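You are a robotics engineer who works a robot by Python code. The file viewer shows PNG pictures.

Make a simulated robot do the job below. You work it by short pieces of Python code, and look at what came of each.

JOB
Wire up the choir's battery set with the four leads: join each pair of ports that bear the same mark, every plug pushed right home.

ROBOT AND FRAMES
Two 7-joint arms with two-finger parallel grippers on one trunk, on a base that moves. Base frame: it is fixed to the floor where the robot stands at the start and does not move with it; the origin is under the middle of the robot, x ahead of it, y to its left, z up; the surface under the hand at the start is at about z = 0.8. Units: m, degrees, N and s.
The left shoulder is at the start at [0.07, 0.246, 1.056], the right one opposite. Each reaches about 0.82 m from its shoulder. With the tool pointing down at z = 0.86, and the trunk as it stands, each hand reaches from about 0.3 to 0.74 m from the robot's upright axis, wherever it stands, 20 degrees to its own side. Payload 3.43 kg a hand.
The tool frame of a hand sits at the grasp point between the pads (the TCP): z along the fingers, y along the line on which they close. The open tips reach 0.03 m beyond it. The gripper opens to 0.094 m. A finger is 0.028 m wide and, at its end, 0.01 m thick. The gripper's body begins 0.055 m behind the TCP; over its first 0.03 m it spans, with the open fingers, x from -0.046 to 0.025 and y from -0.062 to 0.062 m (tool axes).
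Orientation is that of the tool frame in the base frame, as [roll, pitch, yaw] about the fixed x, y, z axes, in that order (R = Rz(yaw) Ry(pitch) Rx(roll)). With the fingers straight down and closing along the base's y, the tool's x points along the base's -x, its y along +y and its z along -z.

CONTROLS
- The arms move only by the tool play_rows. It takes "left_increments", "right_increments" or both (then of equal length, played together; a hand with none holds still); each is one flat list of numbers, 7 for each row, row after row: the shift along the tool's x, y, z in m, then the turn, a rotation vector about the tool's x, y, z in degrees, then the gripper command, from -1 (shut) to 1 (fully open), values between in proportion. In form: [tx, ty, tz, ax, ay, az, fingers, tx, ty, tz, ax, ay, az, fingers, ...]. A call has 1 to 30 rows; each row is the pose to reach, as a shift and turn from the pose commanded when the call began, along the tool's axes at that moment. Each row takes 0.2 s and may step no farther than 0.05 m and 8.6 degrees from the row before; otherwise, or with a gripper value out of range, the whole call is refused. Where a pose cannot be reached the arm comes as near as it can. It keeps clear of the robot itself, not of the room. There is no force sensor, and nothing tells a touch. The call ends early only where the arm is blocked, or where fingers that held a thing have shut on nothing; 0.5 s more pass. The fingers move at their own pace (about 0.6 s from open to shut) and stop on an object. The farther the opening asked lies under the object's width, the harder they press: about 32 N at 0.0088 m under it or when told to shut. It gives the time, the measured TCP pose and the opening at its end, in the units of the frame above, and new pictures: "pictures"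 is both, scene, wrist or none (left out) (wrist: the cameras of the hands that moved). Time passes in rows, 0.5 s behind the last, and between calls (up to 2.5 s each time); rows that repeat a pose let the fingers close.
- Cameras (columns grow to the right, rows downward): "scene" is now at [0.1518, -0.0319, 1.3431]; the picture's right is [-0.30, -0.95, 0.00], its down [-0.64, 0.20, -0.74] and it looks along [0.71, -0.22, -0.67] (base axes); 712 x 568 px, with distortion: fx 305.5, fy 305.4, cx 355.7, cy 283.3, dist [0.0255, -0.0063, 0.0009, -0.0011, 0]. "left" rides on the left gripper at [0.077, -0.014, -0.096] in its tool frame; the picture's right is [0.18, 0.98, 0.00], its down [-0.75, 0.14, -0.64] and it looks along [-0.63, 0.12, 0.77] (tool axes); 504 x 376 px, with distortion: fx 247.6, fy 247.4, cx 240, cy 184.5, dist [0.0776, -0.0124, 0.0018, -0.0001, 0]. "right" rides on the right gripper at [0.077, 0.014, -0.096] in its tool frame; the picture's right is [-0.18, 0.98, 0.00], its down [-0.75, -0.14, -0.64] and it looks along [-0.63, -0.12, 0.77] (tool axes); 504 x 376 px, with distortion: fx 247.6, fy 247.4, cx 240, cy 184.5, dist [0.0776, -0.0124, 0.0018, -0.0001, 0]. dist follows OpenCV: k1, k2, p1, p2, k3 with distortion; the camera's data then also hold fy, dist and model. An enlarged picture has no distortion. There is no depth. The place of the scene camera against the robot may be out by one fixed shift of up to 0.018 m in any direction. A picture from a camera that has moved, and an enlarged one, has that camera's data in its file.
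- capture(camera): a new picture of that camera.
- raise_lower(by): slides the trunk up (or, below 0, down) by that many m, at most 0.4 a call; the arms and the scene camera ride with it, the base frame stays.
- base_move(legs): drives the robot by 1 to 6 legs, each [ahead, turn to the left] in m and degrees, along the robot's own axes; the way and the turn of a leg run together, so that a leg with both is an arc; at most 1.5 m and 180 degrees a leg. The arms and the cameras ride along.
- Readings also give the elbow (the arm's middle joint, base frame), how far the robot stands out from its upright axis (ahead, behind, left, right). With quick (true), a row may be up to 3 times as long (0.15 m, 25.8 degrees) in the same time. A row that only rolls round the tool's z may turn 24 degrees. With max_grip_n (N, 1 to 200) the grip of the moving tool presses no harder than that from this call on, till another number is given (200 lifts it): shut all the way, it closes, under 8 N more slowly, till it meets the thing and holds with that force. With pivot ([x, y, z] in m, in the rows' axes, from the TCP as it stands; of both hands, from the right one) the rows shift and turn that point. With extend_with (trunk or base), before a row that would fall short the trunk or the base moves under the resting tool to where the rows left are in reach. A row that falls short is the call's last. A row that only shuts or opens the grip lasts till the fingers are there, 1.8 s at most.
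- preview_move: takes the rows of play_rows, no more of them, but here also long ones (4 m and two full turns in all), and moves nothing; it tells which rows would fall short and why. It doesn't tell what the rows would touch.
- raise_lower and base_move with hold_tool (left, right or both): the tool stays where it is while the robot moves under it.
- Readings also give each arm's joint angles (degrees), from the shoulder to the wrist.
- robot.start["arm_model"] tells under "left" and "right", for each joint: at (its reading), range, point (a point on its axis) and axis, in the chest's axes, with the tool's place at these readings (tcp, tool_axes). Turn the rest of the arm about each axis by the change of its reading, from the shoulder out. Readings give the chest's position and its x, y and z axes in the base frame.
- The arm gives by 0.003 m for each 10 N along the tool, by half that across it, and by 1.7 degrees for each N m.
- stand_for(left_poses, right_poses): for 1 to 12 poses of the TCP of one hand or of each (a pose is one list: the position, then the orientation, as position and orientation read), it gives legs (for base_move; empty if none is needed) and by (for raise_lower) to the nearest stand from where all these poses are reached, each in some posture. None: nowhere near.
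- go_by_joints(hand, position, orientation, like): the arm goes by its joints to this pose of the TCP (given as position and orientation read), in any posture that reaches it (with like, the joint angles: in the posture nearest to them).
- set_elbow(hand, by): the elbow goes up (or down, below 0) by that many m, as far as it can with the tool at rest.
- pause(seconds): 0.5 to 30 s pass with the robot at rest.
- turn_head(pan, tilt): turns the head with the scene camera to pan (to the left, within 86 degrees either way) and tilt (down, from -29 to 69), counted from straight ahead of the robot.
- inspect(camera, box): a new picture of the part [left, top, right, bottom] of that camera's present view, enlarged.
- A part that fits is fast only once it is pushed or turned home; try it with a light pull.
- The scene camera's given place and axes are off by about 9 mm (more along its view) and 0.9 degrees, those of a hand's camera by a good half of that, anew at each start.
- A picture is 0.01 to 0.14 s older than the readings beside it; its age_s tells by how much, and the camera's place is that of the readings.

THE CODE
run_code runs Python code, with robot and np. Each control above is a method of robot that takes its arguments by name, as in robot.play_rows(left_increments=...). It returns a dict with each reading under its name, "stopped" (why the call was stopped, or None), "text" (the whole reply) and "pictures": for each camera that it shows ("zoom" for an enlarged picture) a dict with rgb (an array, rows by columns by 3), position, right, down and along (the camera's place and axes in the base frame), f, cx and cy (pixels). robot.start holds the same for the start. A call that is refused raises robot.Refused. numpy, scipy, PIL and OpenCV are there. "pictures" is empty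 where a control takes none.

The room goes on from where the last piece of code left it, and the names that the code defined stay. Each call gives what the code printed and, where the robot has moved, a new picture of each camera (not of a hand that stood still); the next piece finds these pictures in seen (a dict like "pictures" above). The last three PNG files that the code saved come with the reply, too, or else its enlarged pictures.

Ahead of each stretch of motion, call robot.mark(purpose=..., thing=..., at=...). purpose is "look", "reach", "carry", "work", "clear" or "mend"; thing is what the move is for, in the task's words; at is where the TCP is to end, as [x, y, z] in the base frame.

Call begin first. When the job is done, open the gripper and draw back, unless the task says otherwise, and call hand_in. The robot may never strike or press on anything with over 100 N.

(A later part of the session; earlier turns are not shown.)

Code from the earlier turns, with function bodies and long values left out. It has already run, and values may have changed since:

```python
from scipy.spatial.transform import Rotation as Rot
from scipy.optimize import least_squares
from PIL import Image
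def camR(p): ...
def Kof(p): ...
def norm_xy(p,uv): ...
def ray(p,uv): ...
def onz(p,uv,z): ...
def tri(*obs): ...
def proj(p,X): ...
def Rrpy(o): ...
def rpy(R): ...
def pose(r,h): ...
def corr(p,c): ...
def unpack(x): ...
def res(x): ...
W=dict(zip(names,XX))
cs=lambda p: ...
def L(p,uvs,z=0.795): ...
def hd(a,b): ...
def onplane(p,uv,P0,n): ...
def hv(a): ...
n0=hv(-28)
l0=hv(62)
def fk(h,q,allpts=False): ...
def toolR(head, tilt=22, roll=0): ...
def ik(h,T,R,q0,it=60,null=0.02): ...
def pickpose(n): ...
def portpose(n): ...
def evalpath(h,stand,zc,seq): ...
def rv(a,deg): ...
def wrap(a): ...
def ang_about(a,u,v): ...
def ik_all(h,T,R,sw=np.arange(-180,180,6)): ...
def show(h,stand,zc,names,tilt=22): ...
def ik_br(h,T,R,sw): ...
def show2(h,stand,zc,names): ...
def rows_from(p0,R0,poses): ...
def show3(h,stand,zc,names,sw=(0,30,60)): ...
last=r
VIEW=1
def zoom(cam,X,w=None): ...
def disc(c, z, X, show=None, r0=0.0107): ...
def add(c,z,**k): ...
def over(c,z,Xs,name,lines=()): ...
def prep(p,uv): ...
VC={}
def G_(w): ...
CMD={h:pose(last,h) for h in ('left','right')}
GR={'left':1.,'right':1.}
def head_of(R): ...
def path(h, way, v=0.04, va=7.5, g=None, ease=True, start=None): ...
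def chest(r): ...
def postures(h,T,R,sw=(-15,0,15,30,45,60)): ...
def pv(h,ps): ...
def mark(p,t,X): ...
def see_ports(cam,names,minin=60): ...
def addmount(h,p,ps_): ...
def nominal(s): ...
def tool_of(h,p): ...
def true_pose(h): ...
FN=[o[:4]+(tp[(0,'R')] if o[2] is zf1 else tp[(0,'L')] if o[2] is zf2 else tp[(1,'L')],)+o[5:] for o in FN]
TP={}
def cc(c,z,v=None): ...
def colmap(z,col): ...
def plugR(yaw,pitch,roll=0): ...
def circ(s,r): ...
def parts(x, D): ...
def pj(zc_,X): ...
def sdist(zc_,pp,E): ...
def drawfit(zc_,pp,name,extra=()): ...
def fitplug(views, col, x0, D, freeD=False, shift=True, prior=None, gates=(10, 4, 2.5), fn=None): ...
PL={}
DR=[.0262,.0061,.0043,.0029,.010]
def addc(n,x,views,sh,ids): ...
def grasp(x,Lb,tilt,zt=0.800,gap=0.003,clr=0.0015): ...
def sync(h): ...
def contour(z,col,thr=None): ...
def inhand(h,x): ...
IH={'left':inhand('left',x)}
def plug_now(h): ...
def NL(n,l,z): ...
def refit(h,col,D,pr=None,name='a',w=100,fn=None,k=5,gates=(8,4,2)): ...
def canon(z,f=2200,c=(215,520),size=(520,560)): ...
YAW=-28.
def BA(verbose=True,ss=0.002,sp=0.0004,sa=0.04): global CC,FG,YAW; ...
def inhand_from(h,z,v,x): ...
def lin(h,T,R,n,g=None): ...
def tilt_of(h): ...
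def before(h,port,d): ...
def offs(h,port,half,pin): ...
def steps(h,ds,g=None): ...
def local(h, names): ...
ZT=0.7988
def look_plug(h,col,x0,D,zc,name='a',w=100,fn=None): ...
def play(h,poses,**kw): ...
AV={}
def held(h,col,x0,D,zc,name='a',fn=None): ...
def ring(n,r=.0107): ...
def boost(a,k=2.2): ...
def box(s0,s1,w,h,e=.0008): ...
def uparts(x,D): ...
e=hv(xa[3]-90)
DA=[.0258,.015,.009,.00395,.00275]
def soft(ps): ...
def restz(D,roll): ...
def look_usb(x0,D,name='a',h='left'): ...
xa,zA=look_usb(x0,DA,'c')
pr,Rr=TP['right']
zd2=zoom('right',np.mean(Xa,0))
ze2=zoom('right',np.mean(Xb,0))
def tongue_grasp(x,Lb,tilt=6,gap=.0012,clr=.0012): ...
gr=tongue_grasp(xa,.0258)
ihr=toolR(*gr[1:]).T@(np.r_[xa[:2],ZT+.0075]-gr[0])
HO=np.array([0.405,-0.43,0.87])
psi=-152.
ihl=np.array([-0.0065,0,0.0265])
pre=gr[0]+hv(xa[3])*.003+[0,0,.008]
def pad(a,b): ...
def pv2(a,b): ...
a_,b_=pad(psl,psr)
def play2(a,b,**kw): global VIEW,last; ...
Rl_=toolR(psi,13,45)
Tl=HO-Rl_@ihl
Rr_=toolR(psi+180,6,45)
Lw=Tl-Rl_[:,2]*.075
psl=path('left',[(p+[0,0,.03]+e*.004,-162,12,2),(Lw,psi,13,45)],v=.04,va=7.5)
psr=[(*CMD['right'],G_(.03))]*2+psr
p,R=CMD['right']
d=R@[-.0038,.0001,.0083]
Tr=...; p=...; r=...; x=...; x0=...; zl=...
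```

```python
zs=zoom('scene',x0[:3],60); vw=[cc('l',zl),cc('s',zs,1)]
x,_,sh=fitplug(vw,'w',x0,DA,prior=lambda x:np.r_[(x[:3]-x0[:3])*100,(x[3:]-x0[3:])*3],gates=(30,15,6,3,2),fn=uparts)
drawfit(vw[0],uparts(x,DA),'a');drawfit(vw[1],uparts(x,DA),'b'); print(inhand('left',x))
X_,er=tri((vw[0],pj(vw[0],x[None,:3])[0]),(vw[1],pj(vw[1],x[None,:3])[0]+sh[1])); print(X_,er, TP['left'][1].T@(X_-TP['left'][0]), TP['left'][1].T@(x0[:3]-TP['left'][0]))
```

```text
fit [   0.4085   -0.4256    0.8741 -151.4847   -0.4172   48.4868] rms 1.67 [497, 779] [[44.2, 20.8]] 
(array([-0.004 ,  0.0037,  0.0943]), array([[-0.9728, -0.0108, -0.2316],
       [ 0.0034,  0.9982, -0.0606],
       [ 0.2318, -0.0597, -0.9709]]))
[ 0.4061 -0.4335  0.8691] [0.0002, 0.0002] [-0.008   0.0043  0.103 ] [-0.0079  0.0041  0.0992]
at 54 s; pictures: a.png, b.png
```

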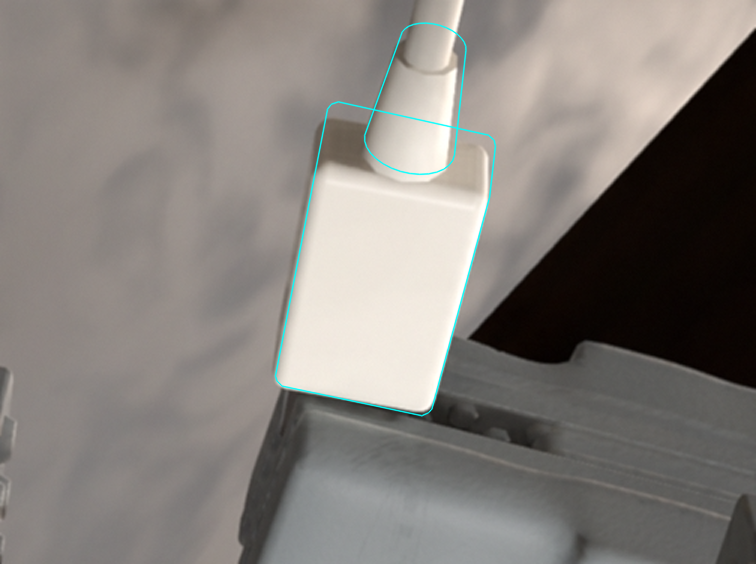

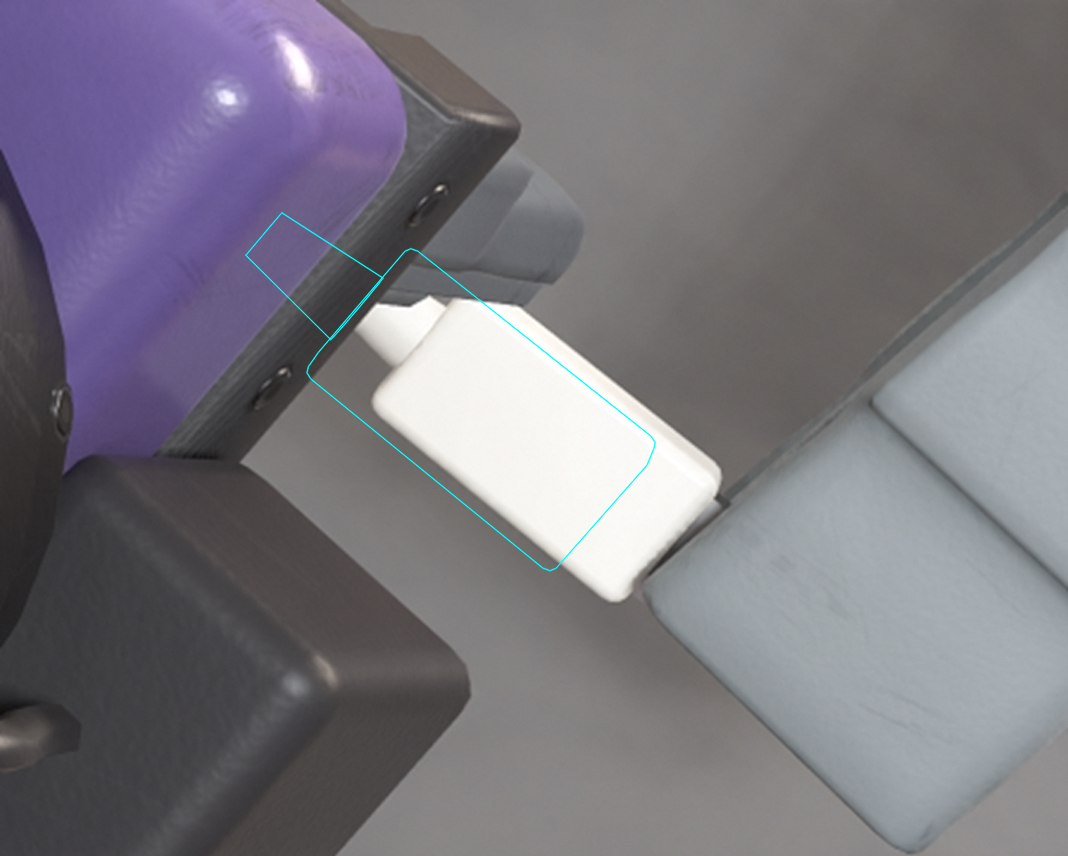

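```python
def u15(u): return (np.array(u,float)+.5)/1.5-.5
def cornerfit(items,x0,D,sig=(.005,.3),e=.0002):
    def rs(x):
        R=plugR(*x[3:]); return np.r_[np.concatenate([(pj(z,(x[:3]+R@(np.array(s)*(np.array(D[:3])/2-e)))[None])[0]-u15(u))/sg for z,s,u,sg in items]),(x[:3]-x0[:3])/sig[0],(x[3:]-x0[3:])/sig[1]]
    s=least_squares(rs,x0,x_scale=[1e-3]*3+[1]*3); print(s.x,s.fun.round(1)); return s.x
it=[(vw[0],(-1,-1,1),(312,163),1.5),(vw[0],(-1,1,1),(489,200),1.5),(vw[0],(1,-1,1),(275,386),1.5),(vw[0],(1,1,1),(434,415),1.5),(vw[0],(-1,-1,-1),(320,119),1.5),(vw[0],(-1,1,-1),(489,148),1.5)]
x=cornerfit(it,x0,DA); print(inhand('left',x))
it+=[(vw[1],(-1,-1,1),(369,404),5),(vw[1],(1,-1,1),(612,603),5)]
x=cornerfit(it,x0,DA,(.005,1.5)); print(inhand('left',x))
drawfit(vw[0],uparts(x,DA),'a');drawfit(vw[1],uparts(x,DA),'b')
```

```text
[   0.4067   -0.4298    0.8716 -151.5103   -0.2453   45.3934] [ 3.5  3.2 -2.2  0.1  0.8  2.3 -3.5  0.8  2.6 -3.3 -1.4 -3.   0.2  0.2 -0.   0.9  0.8  0.4]
(array([-0.0066,  0.0039,  0.0987]), array([[-0.9733,  0.0035, -0.2295],
       [ 0.0052,  1.    , -0.0066],
       [ 0.2294, -0.0076, -0.9733]]))
[   0.4061   -0.4321    0.8703 -151.2956    0.6796   46.7698] [ 3.   3.  -3.6 -0.1  2.1  1.8 -2.9  0.6  3.  -2.6 -1.9 -2.3 -0.7 -0.3 -0.2 -0.7  0.1 -0.3 -0.3  0.3  0.8  1. ]
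(array([-0.0077,  0.0042,  0.1012]), array([[-0.9751,  0.012 , -0.2214],
       [ 0.0192,  0.9993, -0.0307],
       [ 0.2209, -0.0342, -0.9747]]))
at 54 s; pictures: a.png, b.png
```

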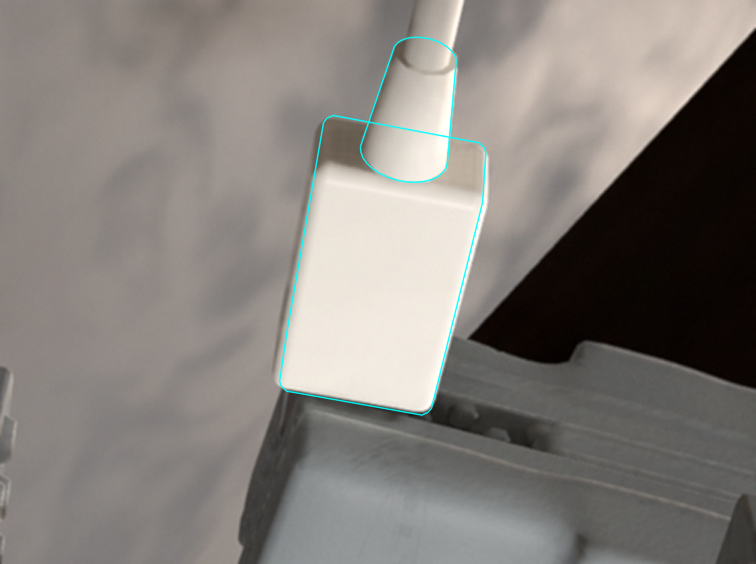

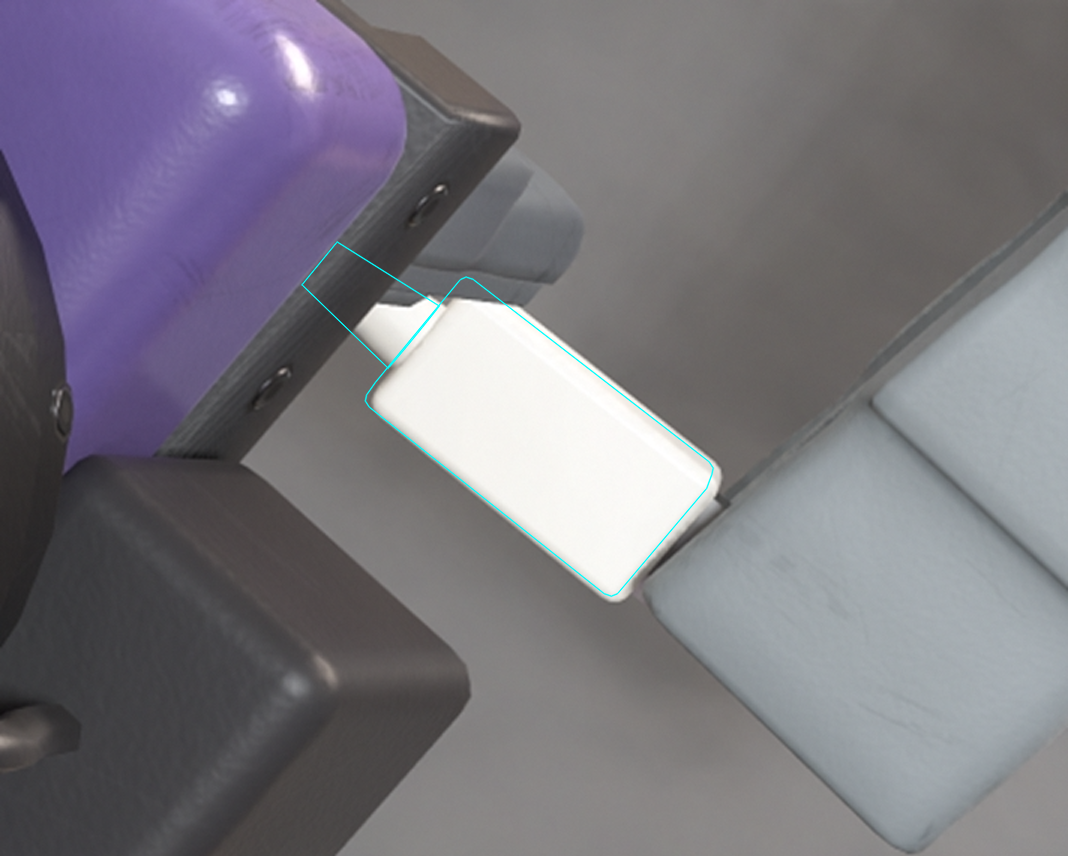

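```python
DA=[.0258,.016,.008,.00395,.00275]
x=cornerfit(it,x0,DA,(.005,1.5)); print(inhand('left',x)[0]); xh=x.copy()
p,R=CMD['left']; d=R@(inhand('left',x)[0]-ihl)+[0,0,-.001]
mark('reach','white lead, USB-A plug by its narrow sides',p+d)
r=play('left',[(p+d*s,R,G_(.04)) for s in (.15,.45,.75,.93,1)])
zl=zoom('left',x[:3]); drawfit(cc('l',zl),uparts(x,DA),'a'); print(inhand('left',x)[0]); drawfit(cc('l',zl),[],'c')
zr=zoom('right',x[:3],130); drawfit(cc('r',zr),uparts(x,DA),'b')
```

```text
[   0.4059   -0.4325    0.87   -151.56      0.7536   46.3653] [ 1.   1.6 -0.9 -0.8  0.1  0.4 -0.7 -0.3  0.4 -1.   0.2  0.  -0.5  0.3 -0.1 -0.1  0.  -0.4 -0.3  0.1  0.8  0.7]
[-0.008   0.0043  0.1016]
t 55.7 stop None pos [ 0.4079 -0.4122  0.8885] err mm [ 0.1  0.  -0.9] deg [ 0.22 -0.19  0.05] w 0.0396 q [99.0, 12.4, 63.0, 109.1, -129.2, -53.2, 22.3] chest 1.1372
  true [ 0.409  -0.4127  0.8884] err n,l,z mm [ 1.32  0.19 -0.98] deg [ 0.08 -0.26  0.05]
[-0.0064 -0.0017  0.0264]
at 56 s; pictures: scene, left, a.png, c.png, b.png
```

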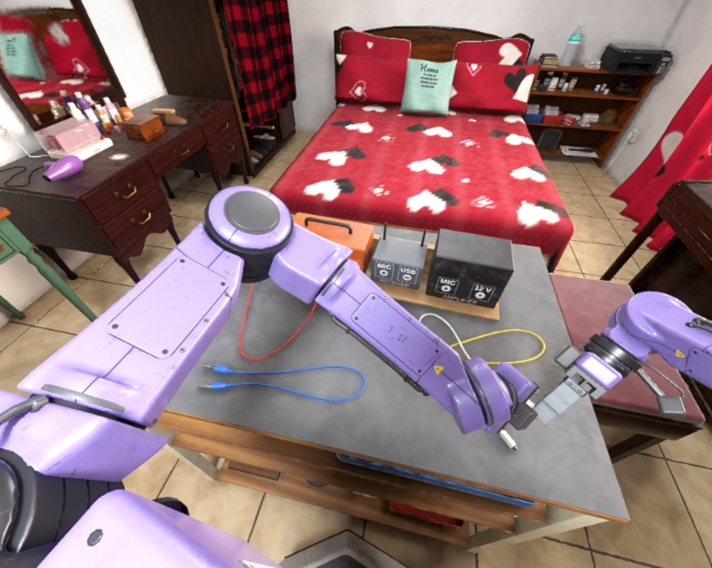

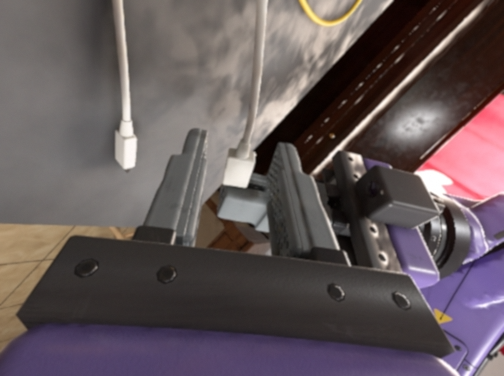

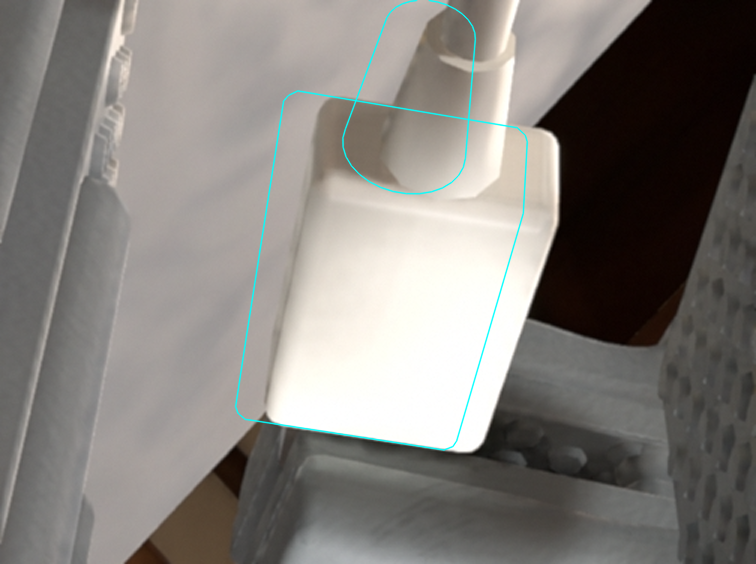

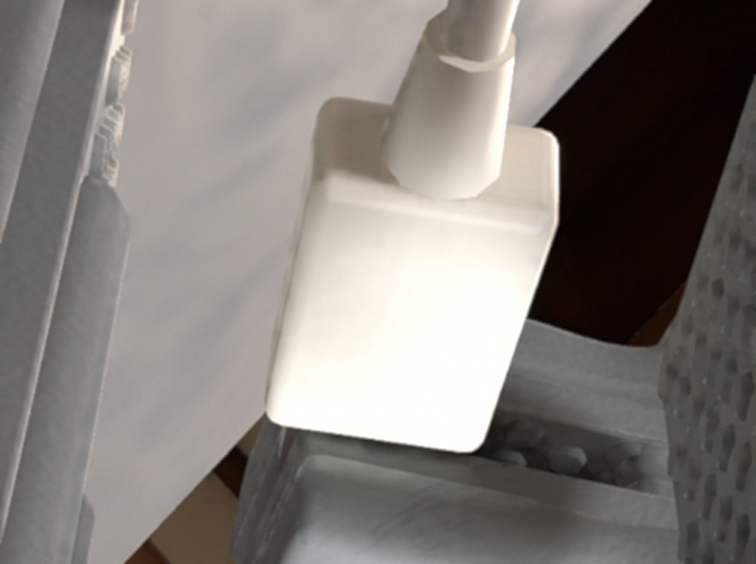

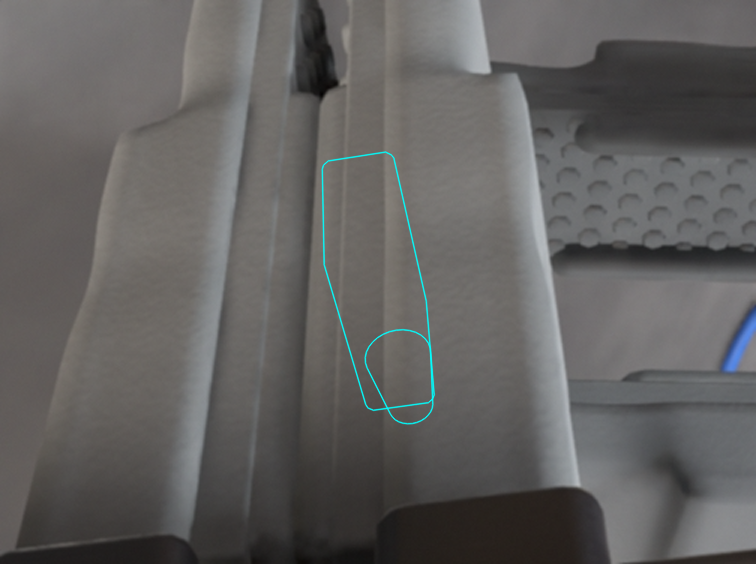

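```python
zc_=cc('l',zl); x0=xh.copy(); x0[3:]=[-151.7,0,45.5]
x=cornerfit([(zc_,s,u,1.5) for s,u in (((-1,-1,1),(312,178)),((-1,1,1),(560,216)),((1,-1,1),(265,422)),((1,1,1),(481,456)),((-1,-1,-1),(320,95)),((-1,1,-1),(559,131)))],x0,DA,(.001,1))
print(inhand('left',x)); IH['left']=inhand('left',x); IH['left'][0][1]=0
r=play2([(*CMD['left'],-1.)]*2,[(*CMD['right'],-1.),(*CMD['right'],G_(.045))])
def tongue(x,D,T):
    Lt,w,h=T; R=plugR(*x[3:6]); return box(D[0]/2,D[0]/2+Lt,w,h,.0001)@R.T+x[:3]
TA=(.012,.012,.0045); TC=(.0068,.0083,.0025)
x=plug_now('left')
zl=zoom('left',x[:3]); drawfit(cc('l',zl),uparts(x,DA)+[tongue(x,DA,TA)],'a'); zkA=zl
zr=zoom('right',x[:3]); drawfit(cc('r',zr),uparts(x,DA)+[tongue(x,DA,TA)],'b',[TP['left'][0]+TP['left'][1]@[sx*.014,sy*(r['left_width']/2+.0007),.03] for sx in(1,-1) for sy in(1,-1)])
```

```text
[   0.4069   -0.4334    0.8718 -151.8763    0.3593   45.1615] [ 0.1  0.3 -0.9  0.3 -0.   0.7 -0.2 -0.7  0.6 -0.8  0.1  0.   1.  -0.9  1.7 -0.2  0.4 -0.3]
(array([-0.006 ,  0.0004,  0.026 ]), array([[-0.9758,  0.008 , -0.2184],
       [ 0.0086,  1.    , -0.002 ],
       [ 0.2183, -0.0038, -0.9759]]))
2 every row is in reach
left t 56.8 None [ 0.4085 -0.4127  0.8882] err mm [ 0.7 -0.4 -1.2] deg [ 0.09 -0.25  0.05] w 0.0151 q [98.9, 12.3, 63.0, 109.0, -129.2, -53.2, 22.3]
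right t 56.8 None [ 0.386  -0.4609  0.8883] err mm [ 0.4 -0.2  0.3] deg [ 0.14 -0.4   0.11] w 0.0448 q [92.8, 36.0, 65.8, 73.7, -4.6, -109.1, -1.2]
at 57 s; pictures: scene, right, left, a.png, b.png
```

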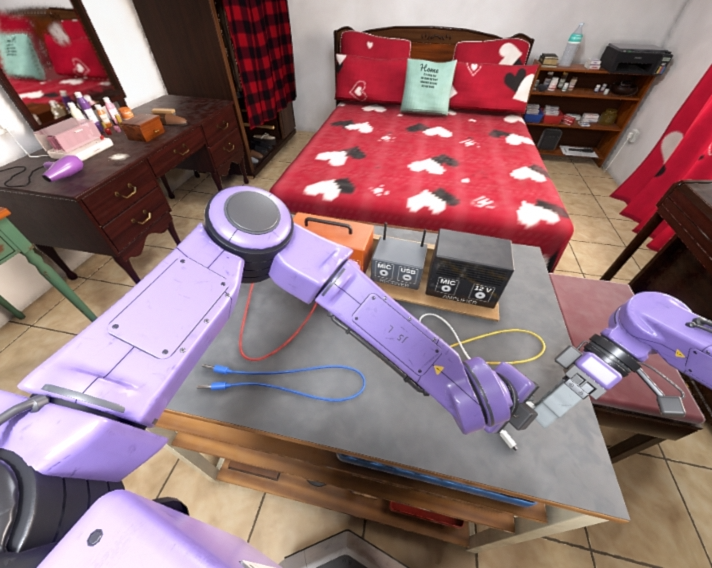

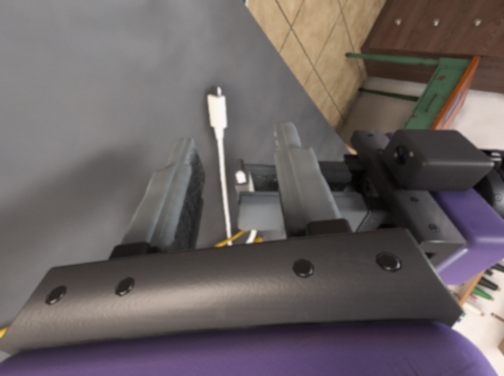

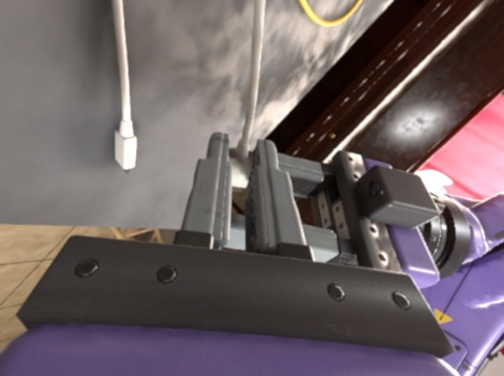

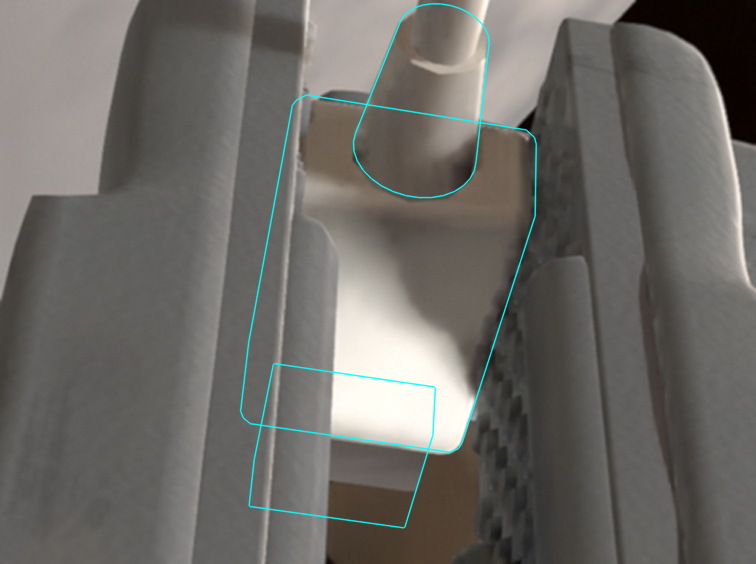

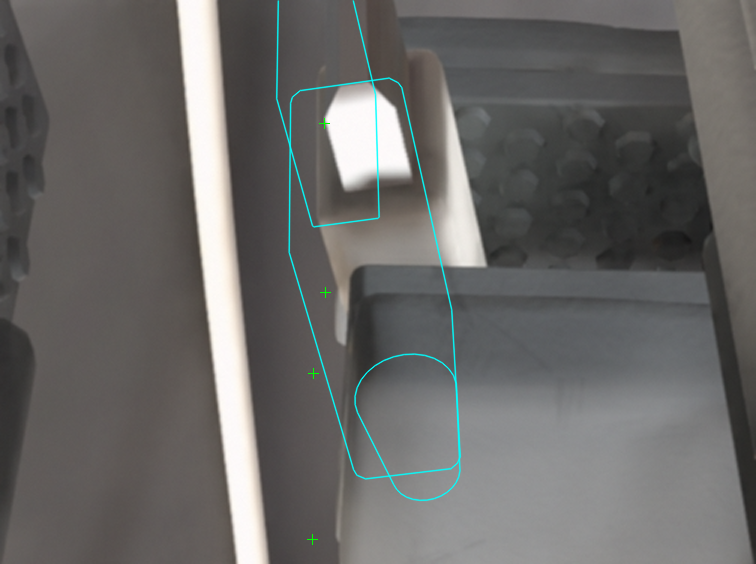

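```python
TA=(.0098,.012,.0045)
IH['left']=(IH['left'][0],toolR(0,12.8).T)
g=before('left','bUSB',.013+.0098+.006); p=CMD['left'][0]; q=CMD['right'][0]
psr=path('right',[(q+hv(psi)*.022+[0,0,.004],psi+180,6,44),([0.30,-0.50,1.02],25,10,0)],v=.035,va=7,start=(psi+180,6,45),g=G_(.04))
psl=[(*CMD['left'],-1.)]*2+soft(path('left',[(p-hv(psi)*.02+[0,0,.015],psi+3,13,42),(NL(.665,-.075,.95),-100,13,18),(NL(.735,.10,.925),-50,13,2),(g[0]-n0*.025-l0*.005,-29,g[2],0),g],v=.035,va=7.5,start=(psi,13,45)))
mark('carry','white lead to battery USB port',g[0])
r=play2(psl,psr)
local('left',['b12','rMIC','sol']); o=offs('left','bUSB',.013,.0098)
zm2=zoom('left',plug_now('left')[:3],110); Image.fromarray(np.hstack([canon(zkA),canon(zm2)])).save('a.png')
zz_=zoom('left',W['bUSB']); over('l',corr(zz_,VC[(VIEW,'l')]),[W['bUSB']],'c',[ring('bUSB')])
```

```text
23 every row is in reach
left t 61.9 None [ 0.7804 -0.1927  0.8721] err mm [-0.1  0.9  0.1] deg [0.19 0.06 0.08] w 0.015 q [108.3, 39.5, 48.5, 79.4, -61.2, -65.0, 62.7]
right t 61.9 None [ 0.2997 -0.5     1.0189] err mm [-0.3 -0.  -1.1] deg [-0.05 -0.12  0.19] w 0.04 q [120.3, 70.7, 69.7, 121.5, -44.7, -98.9, 16.2]
b12 (np.float64(10.54), 90, np.float64(-1.2), np.float64(0.9)) True
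rMIC (np.float64(10.53), 90, np.float64(0.3), np.float64(0.9)) True
sol (np.float64(10.54), 90, np.float64(-1.4), np.float64(0.8)) True
local [ 0.43 -0.66 -0.7 ] [ 0.01 -0.    0.01] [ 0.8 -0.2 -0.2 -0.2 -0.5  0.2]
tip-port n,l,z mm [-7.47  1.59 -0.22] shoulder [-17.27   1.58  -0.2 ] ypr [ 0.08 -0.14  0.14]
at 62 s; pictures: scene, right, left, a.png, c.png
```

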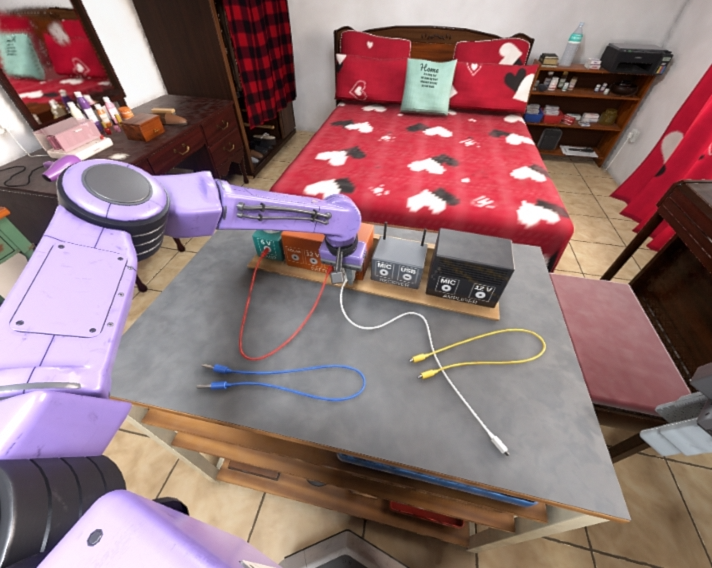

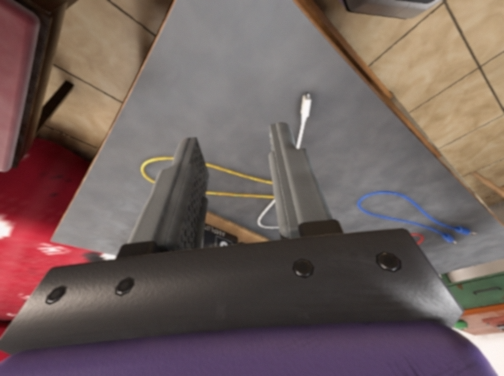

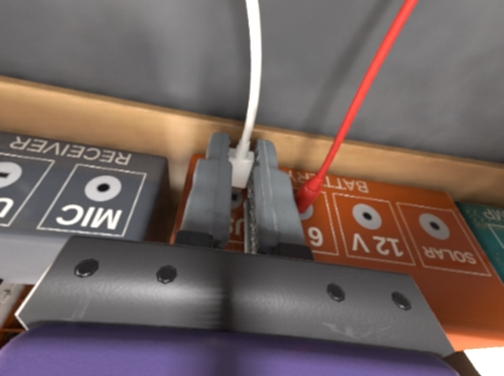

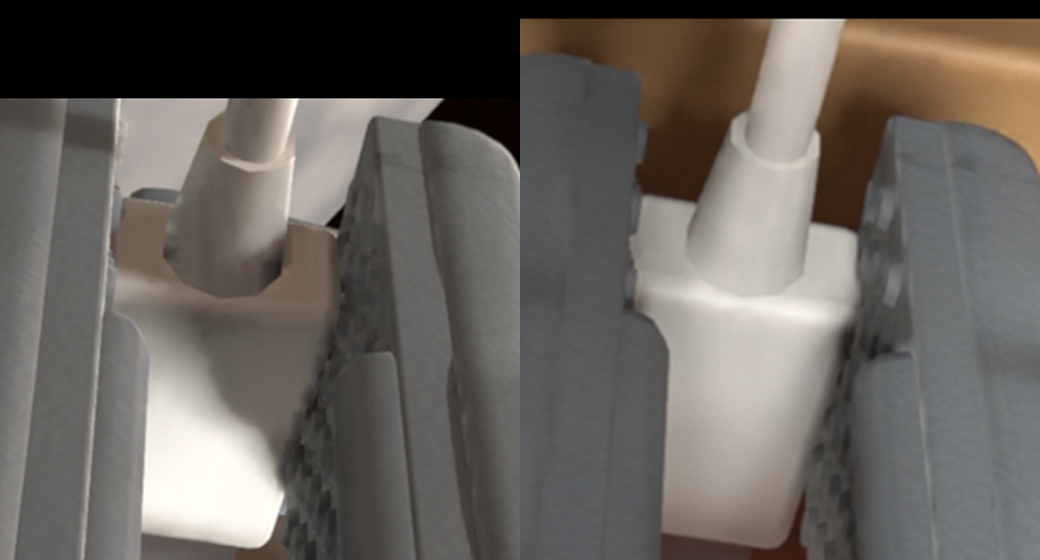

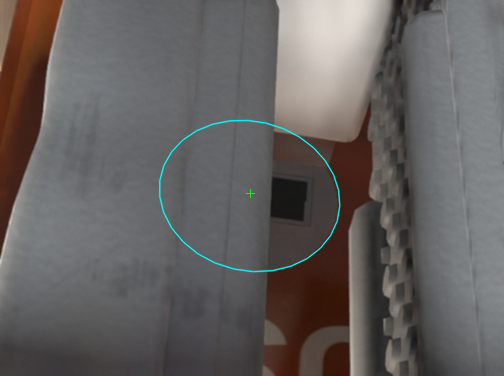

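```python
mark('work','push USB-A plug home in battery USB port',CMD['left'][0]+n0*.018)
r=play('left',steps('left',[(d,-1.5,.4) for d in (2,4.5,7.5,10.5,13.5,16.5,19.5,21.5,23)]))
local('left',['b12','rMIC','sol']); o=offs('left','bUSB',.013,.0098)
zm2=zoom('left',plug_now('left')[:3],110); Image.fromarray(np.hstack([canon(zkA,c=(215,440)),canon(zm2,c=(215,440))])).save('a.png')
zu=zoom('scene',PL['usbC'][0][:3],60); drawfit(cc('s',zu,1),[],'b')
```

```text
t 64.0 stop None pos [ 0.795  -0.202   0.8732] err mm [-5.1  3.7  0.8] deg [ 0.5   0.53 -0.05] w 0.015 q [105.6, 36.2, 49.9, 72.0, -57.2, -66.4, 58.5] chest 1.1351
  true [ 0.7949 -0.2004  0.873 ] err n,l,z mm [-7.09  2.31  0.61] deg [ 0.38  0.55 -0.03]
b12 (np.float64(10.58), 90, np.float64(0.6), np.float64(0.2)) True
rMIC (np.float64(10.58), 90, np.float64(1.1), np.float64(0.4)) True
sol (np.float64(10.59), 90, np.float64(0.7), np.float64(0.0)) True
local [-0.7  -0.34 -0.32] [ 0.   -0.02  0.05] [ 0.3 -0.3 -0.1 -0.4 -0.3  0.6]
tip-port n,l,z mm [9.31 0.   0.57] shoulder [-0.49  0.01  0.68] ypr [-0.03 -0.66  0.08]
at 64 s; pictures: scene, left, a.png, b.png
```

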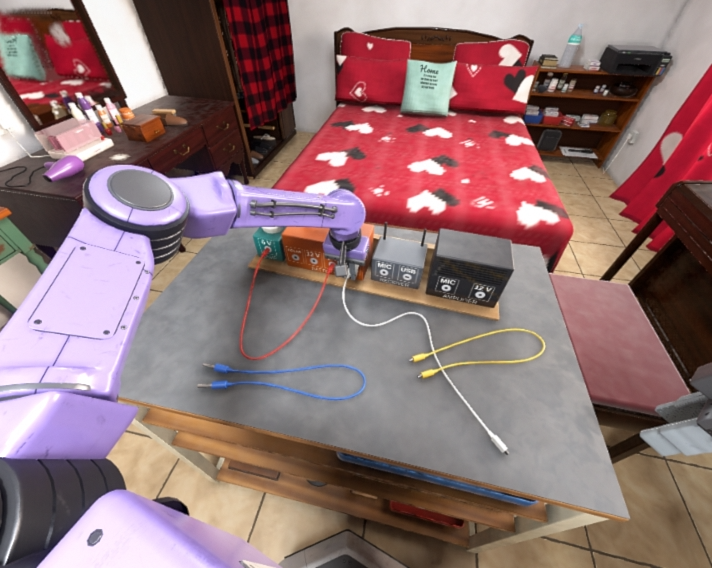

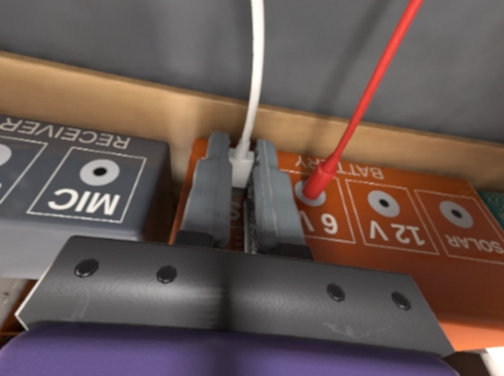

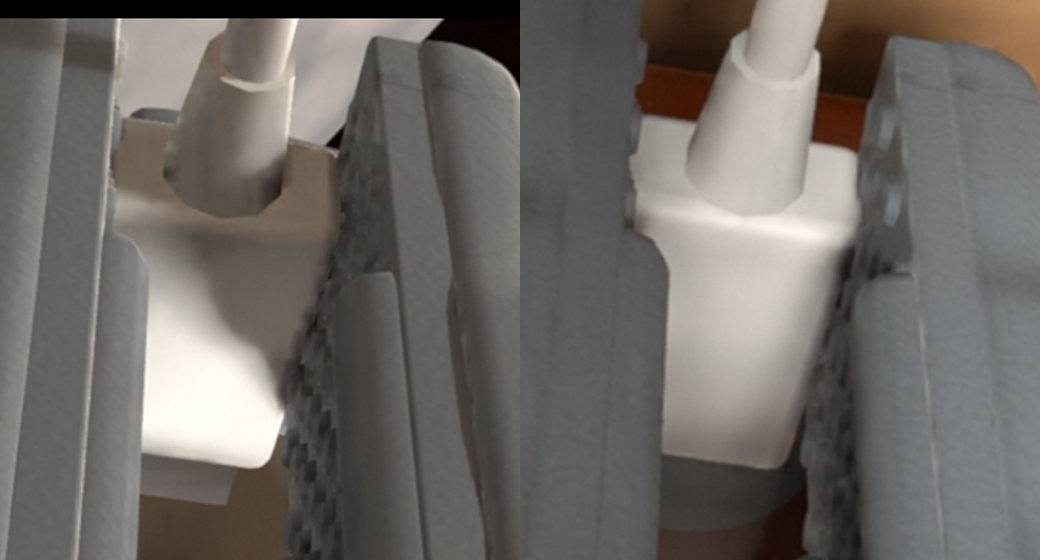

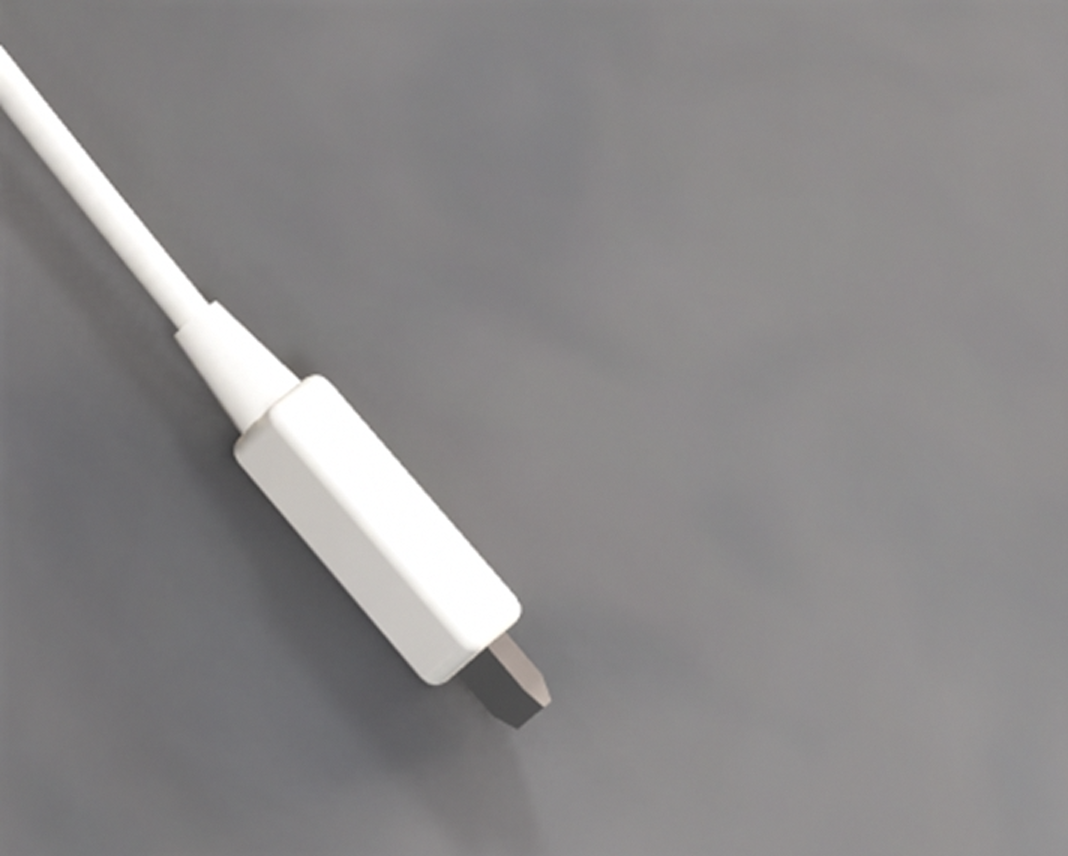

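```python
mark('work','light pull on the USB-A plug',CMD['left'][0]-n0*.007)
r=play('left',steps('left',[(-3.7,0,0),(-6.9,0,0)]))
local('left',['b12','rMIC','sol']); o=offs('left','bUSB',.013,.0098)
zm3=zoom('left',plug_now('left')[:3],110); Image.fromarray(np.hstack([canon(zm2,c=(215,440)),canon(zm3,c=(215,440))])).save('a.png')
DC=[.0258,.0125,.007,.00395,.00275]
x0=PL['usbC'][0].copy(); x0[:3]=onz(cc('s',zu,1),u15((378,530)),ZT+.006)
zur=zoom('right',x0[:3]); vw=[cc('s',zu,1),cc('r',zur)]
xc,DC,sh=fitplug(vw,'w',x0,DC,freeD=True,fn=uparts,gates=(12,6,2.5),prior=lambda x:[x[4]*1.,(x[2]-ZT-.0062)*5000,(x[5]-90)*3])
drawfit(vw[1],uparts(xc,DC),'b')
zy=zoom('scene',(W['y1_tip']+W['y2_tip'])/2-[0,.02,0])
for n in ('y1','y2'):
    x0=np.r_[W[n+'_tip']-hv(96.5)*.022,96.5,0]; x0[2]=ZT+.006
    PL[n]=fitplug([cc('s',zy,1)],'y',x0,DR,prior=lambda x:[(x[2]-ZT-.006)*10000,x[4]*3],gates=(20,10,4,2))
drawfit(cc('s',zy,1),parts(*PL['y1'][:2])+parts(*PL['y2'][:2]),'c')
```

```text
t 64.9 stop None pos [ 0.7948 -0.2019  0.8728] err mm [0.8 0.6 0.4] deg [ 0.04 -0.13  0.13] w 0.015 q [106.7, 37.0, 49.1, 74.1, -58.7, -65.2, 59.7] chest 1.1336
  true [ 0.7948 -0.2019  0.8736] err n,l,z mm [0.41 0.9  1.25] deg [ 0.13 -0.14  0.04]
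b12 (np.float64(10.5), 90, np.float64(-1.6), np.float64(2.2)) True
rMIC (np.float64(10.51), 90, np.float64(0.2), np.float64(1.9)) True
sol (np.float64(10.5), 90, np.float64(-2.0), np.float64(2.1)) True
local [ 0.63 -1.44 -0.22] [ 0.03 -0.   -0.02] [ 0.8 -0.5 -0.1  0.1 -0.5  0.1]
tip-port n,l,z mm [ 9.35 -0.12  0.6 ] shoulder [-0.45 -0.13  0.59] ypr [0.04 0.06 0.18]
fit [   0.3655   -0.3852    0.805  -161.3789   -0.0201   89.9973] rms 0.45 [960, 403] [[-2.8, 13.6]] [26.0619 12.5919  7.8487  3.9565  2.7588]
fit [ 0.5565 -0.3065  0.8048 96.6438  0.0043] rms 0.51 [287] [] 
fit [ 0.5172 -0.3109  0.8048 96.9988  0.0053] rms 0.59 [303] []
at 65 s; pictures: scene, a.png, b.png, c.png
```

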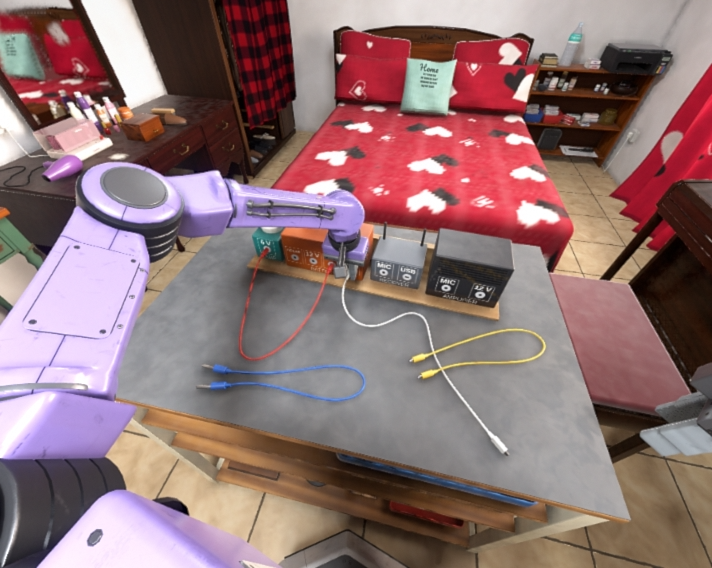

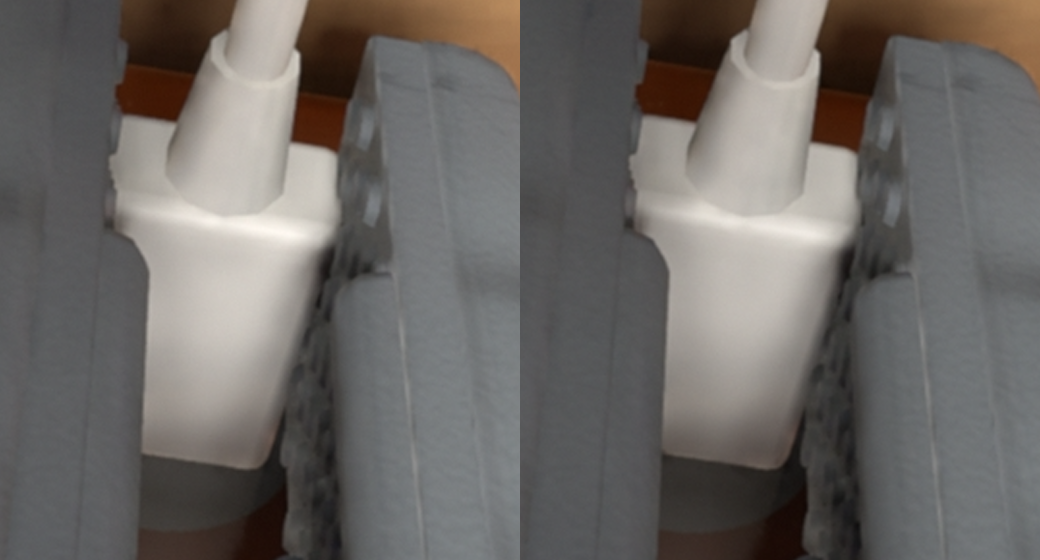

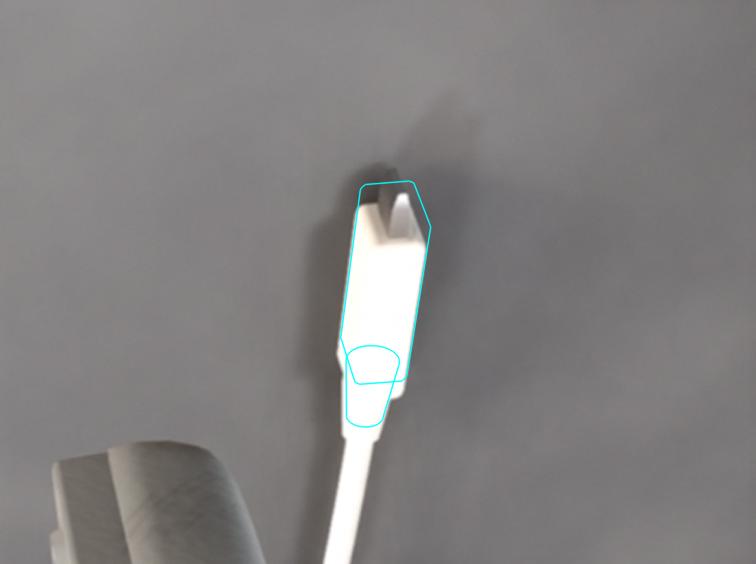

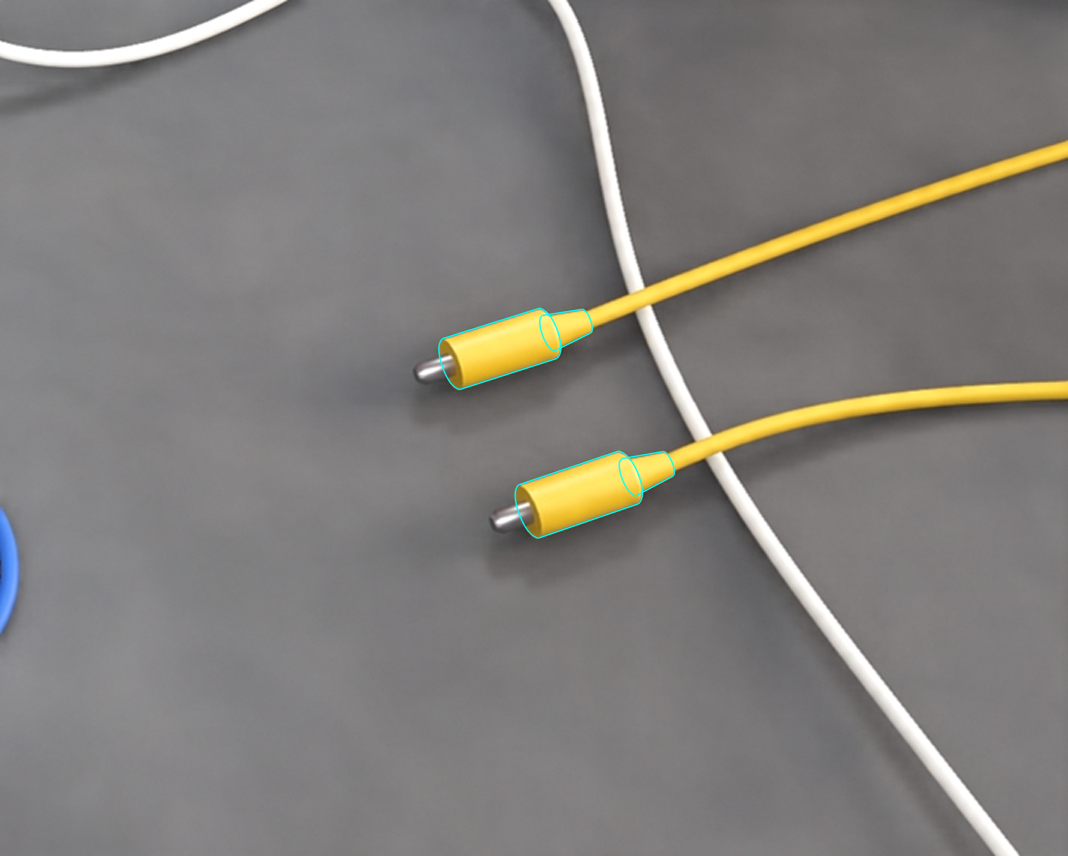

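```python
p=CMD['left'][0]; park=np.array([0.66,-0.13,1.03])
mark('clear','USB-A plug in battery USB port',park)
ps=steps('left',[(.4,0,0)],g=G_(.04))+path('left',[(p+NL(-.008,0,.04),-28,13),(park,-32,13)],v=.045,g=G_(.04))
r=play('left',ps)
zs=zoom('scene',W['bUSB'],90); drawfit(cc('s',zs,1),uparts(np.r_[W['bUSB']-n0*.013,YAW,0,0],DA),'a')
def base_turn(deg,pan,tilt=46):
    global last,VIEW,SV
    b0=np.array(last['robot x, y, heading']); r=robot.base_move(legs=[[0,deg]]); print(r['stopped'],r['robot x, y, heading'])
    r2=robot.turn_head(pan=pan,tilt=tilt); last=r2; VIEW+=1; SV=VIEW
    for h in CMD:
        off=CMD[h][0]-AV[h]; TP[h]=true_pose(h); AV[h]=(TP[h][0]+np.array(r[h+'_position'])+np.array(r2[h+'_position']))/3
        CMD[h]=(AV[h]+rv([0,0,1],deg)@off*.7,TP[h][1]); print(h,AV[h],head_of(TP[h][1]),r2[h+'_joint angles'])
mark('reach','yellow lead, first plug',PL['y1'][0][:3]+[0,0,.028])
base_turn(50,-28)
zz=see_ports('scene',['sol','b12','rMIC','rUSB','aMIC','a12']); zz=see_ports('right',['sol','b12','rMIC','rUSB','aMIC','a12'])
```

```text
t 67.7 stop None pos [ 0.6588 -0.128   1.0289] err mm [-1.2  2.  -1.1] deg [-0.08  0.05  0.08] w 0.0398 q [141.0, 58.3, 45.0, 115.8, -52.9, -86.7, 79.5] chest 1.1335
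  true [ 0.6597 -0.1284  1.0279] err n,l,z mm [-1.07  1.3  -2.14] deg [-0.12 -0.03  0.04]
None [0.1072, -0.0409, 11.2]
left [0.5348 0.3217 1.0272] (np.float64(17.704936582504132), np.float64(12.916215869258762)) [141.1, 57.7, 44.8, 115.5, -52.6, -86.8, 79.6]
right [ 0.5859 -0.1935  1.0194] (np.float64(74.71047892175017), np.float64(10.111148218943692)) [120.3, 70.7, 69.6, 121.5, -44.7, -98.8, 16.2]
sol (np.float64(10.66), 90, np.float64(0.1), np.float64(0.2)) True
b12 (np.float64(10.68), 90, np.float64(-0.0), np.float64(0.2)) True
rMIC (np.float64(14.05), 13, np.float64(1.3), np.float64(2.2)) False
rUSB (np.float64(10.69), 42, np.float64(-0.0), np.float64(-0.0)) False
aMIC (np.float64(10.68), 90, np.float64(-0.1), np.float64(-0.1)) True
a12 (np.float64(10.74), 90, np.float64(-0.1), np.float64(-0.1)) True
sol (np.float64(10.69), 90, np.float64(-0.8), np.float64(1.3)) True
b12 (np.float64(10.68), 90, np.float64(-0.8), np.float64(1.5)) True
at 73 s; pictures: scene, right, left, a.png
```

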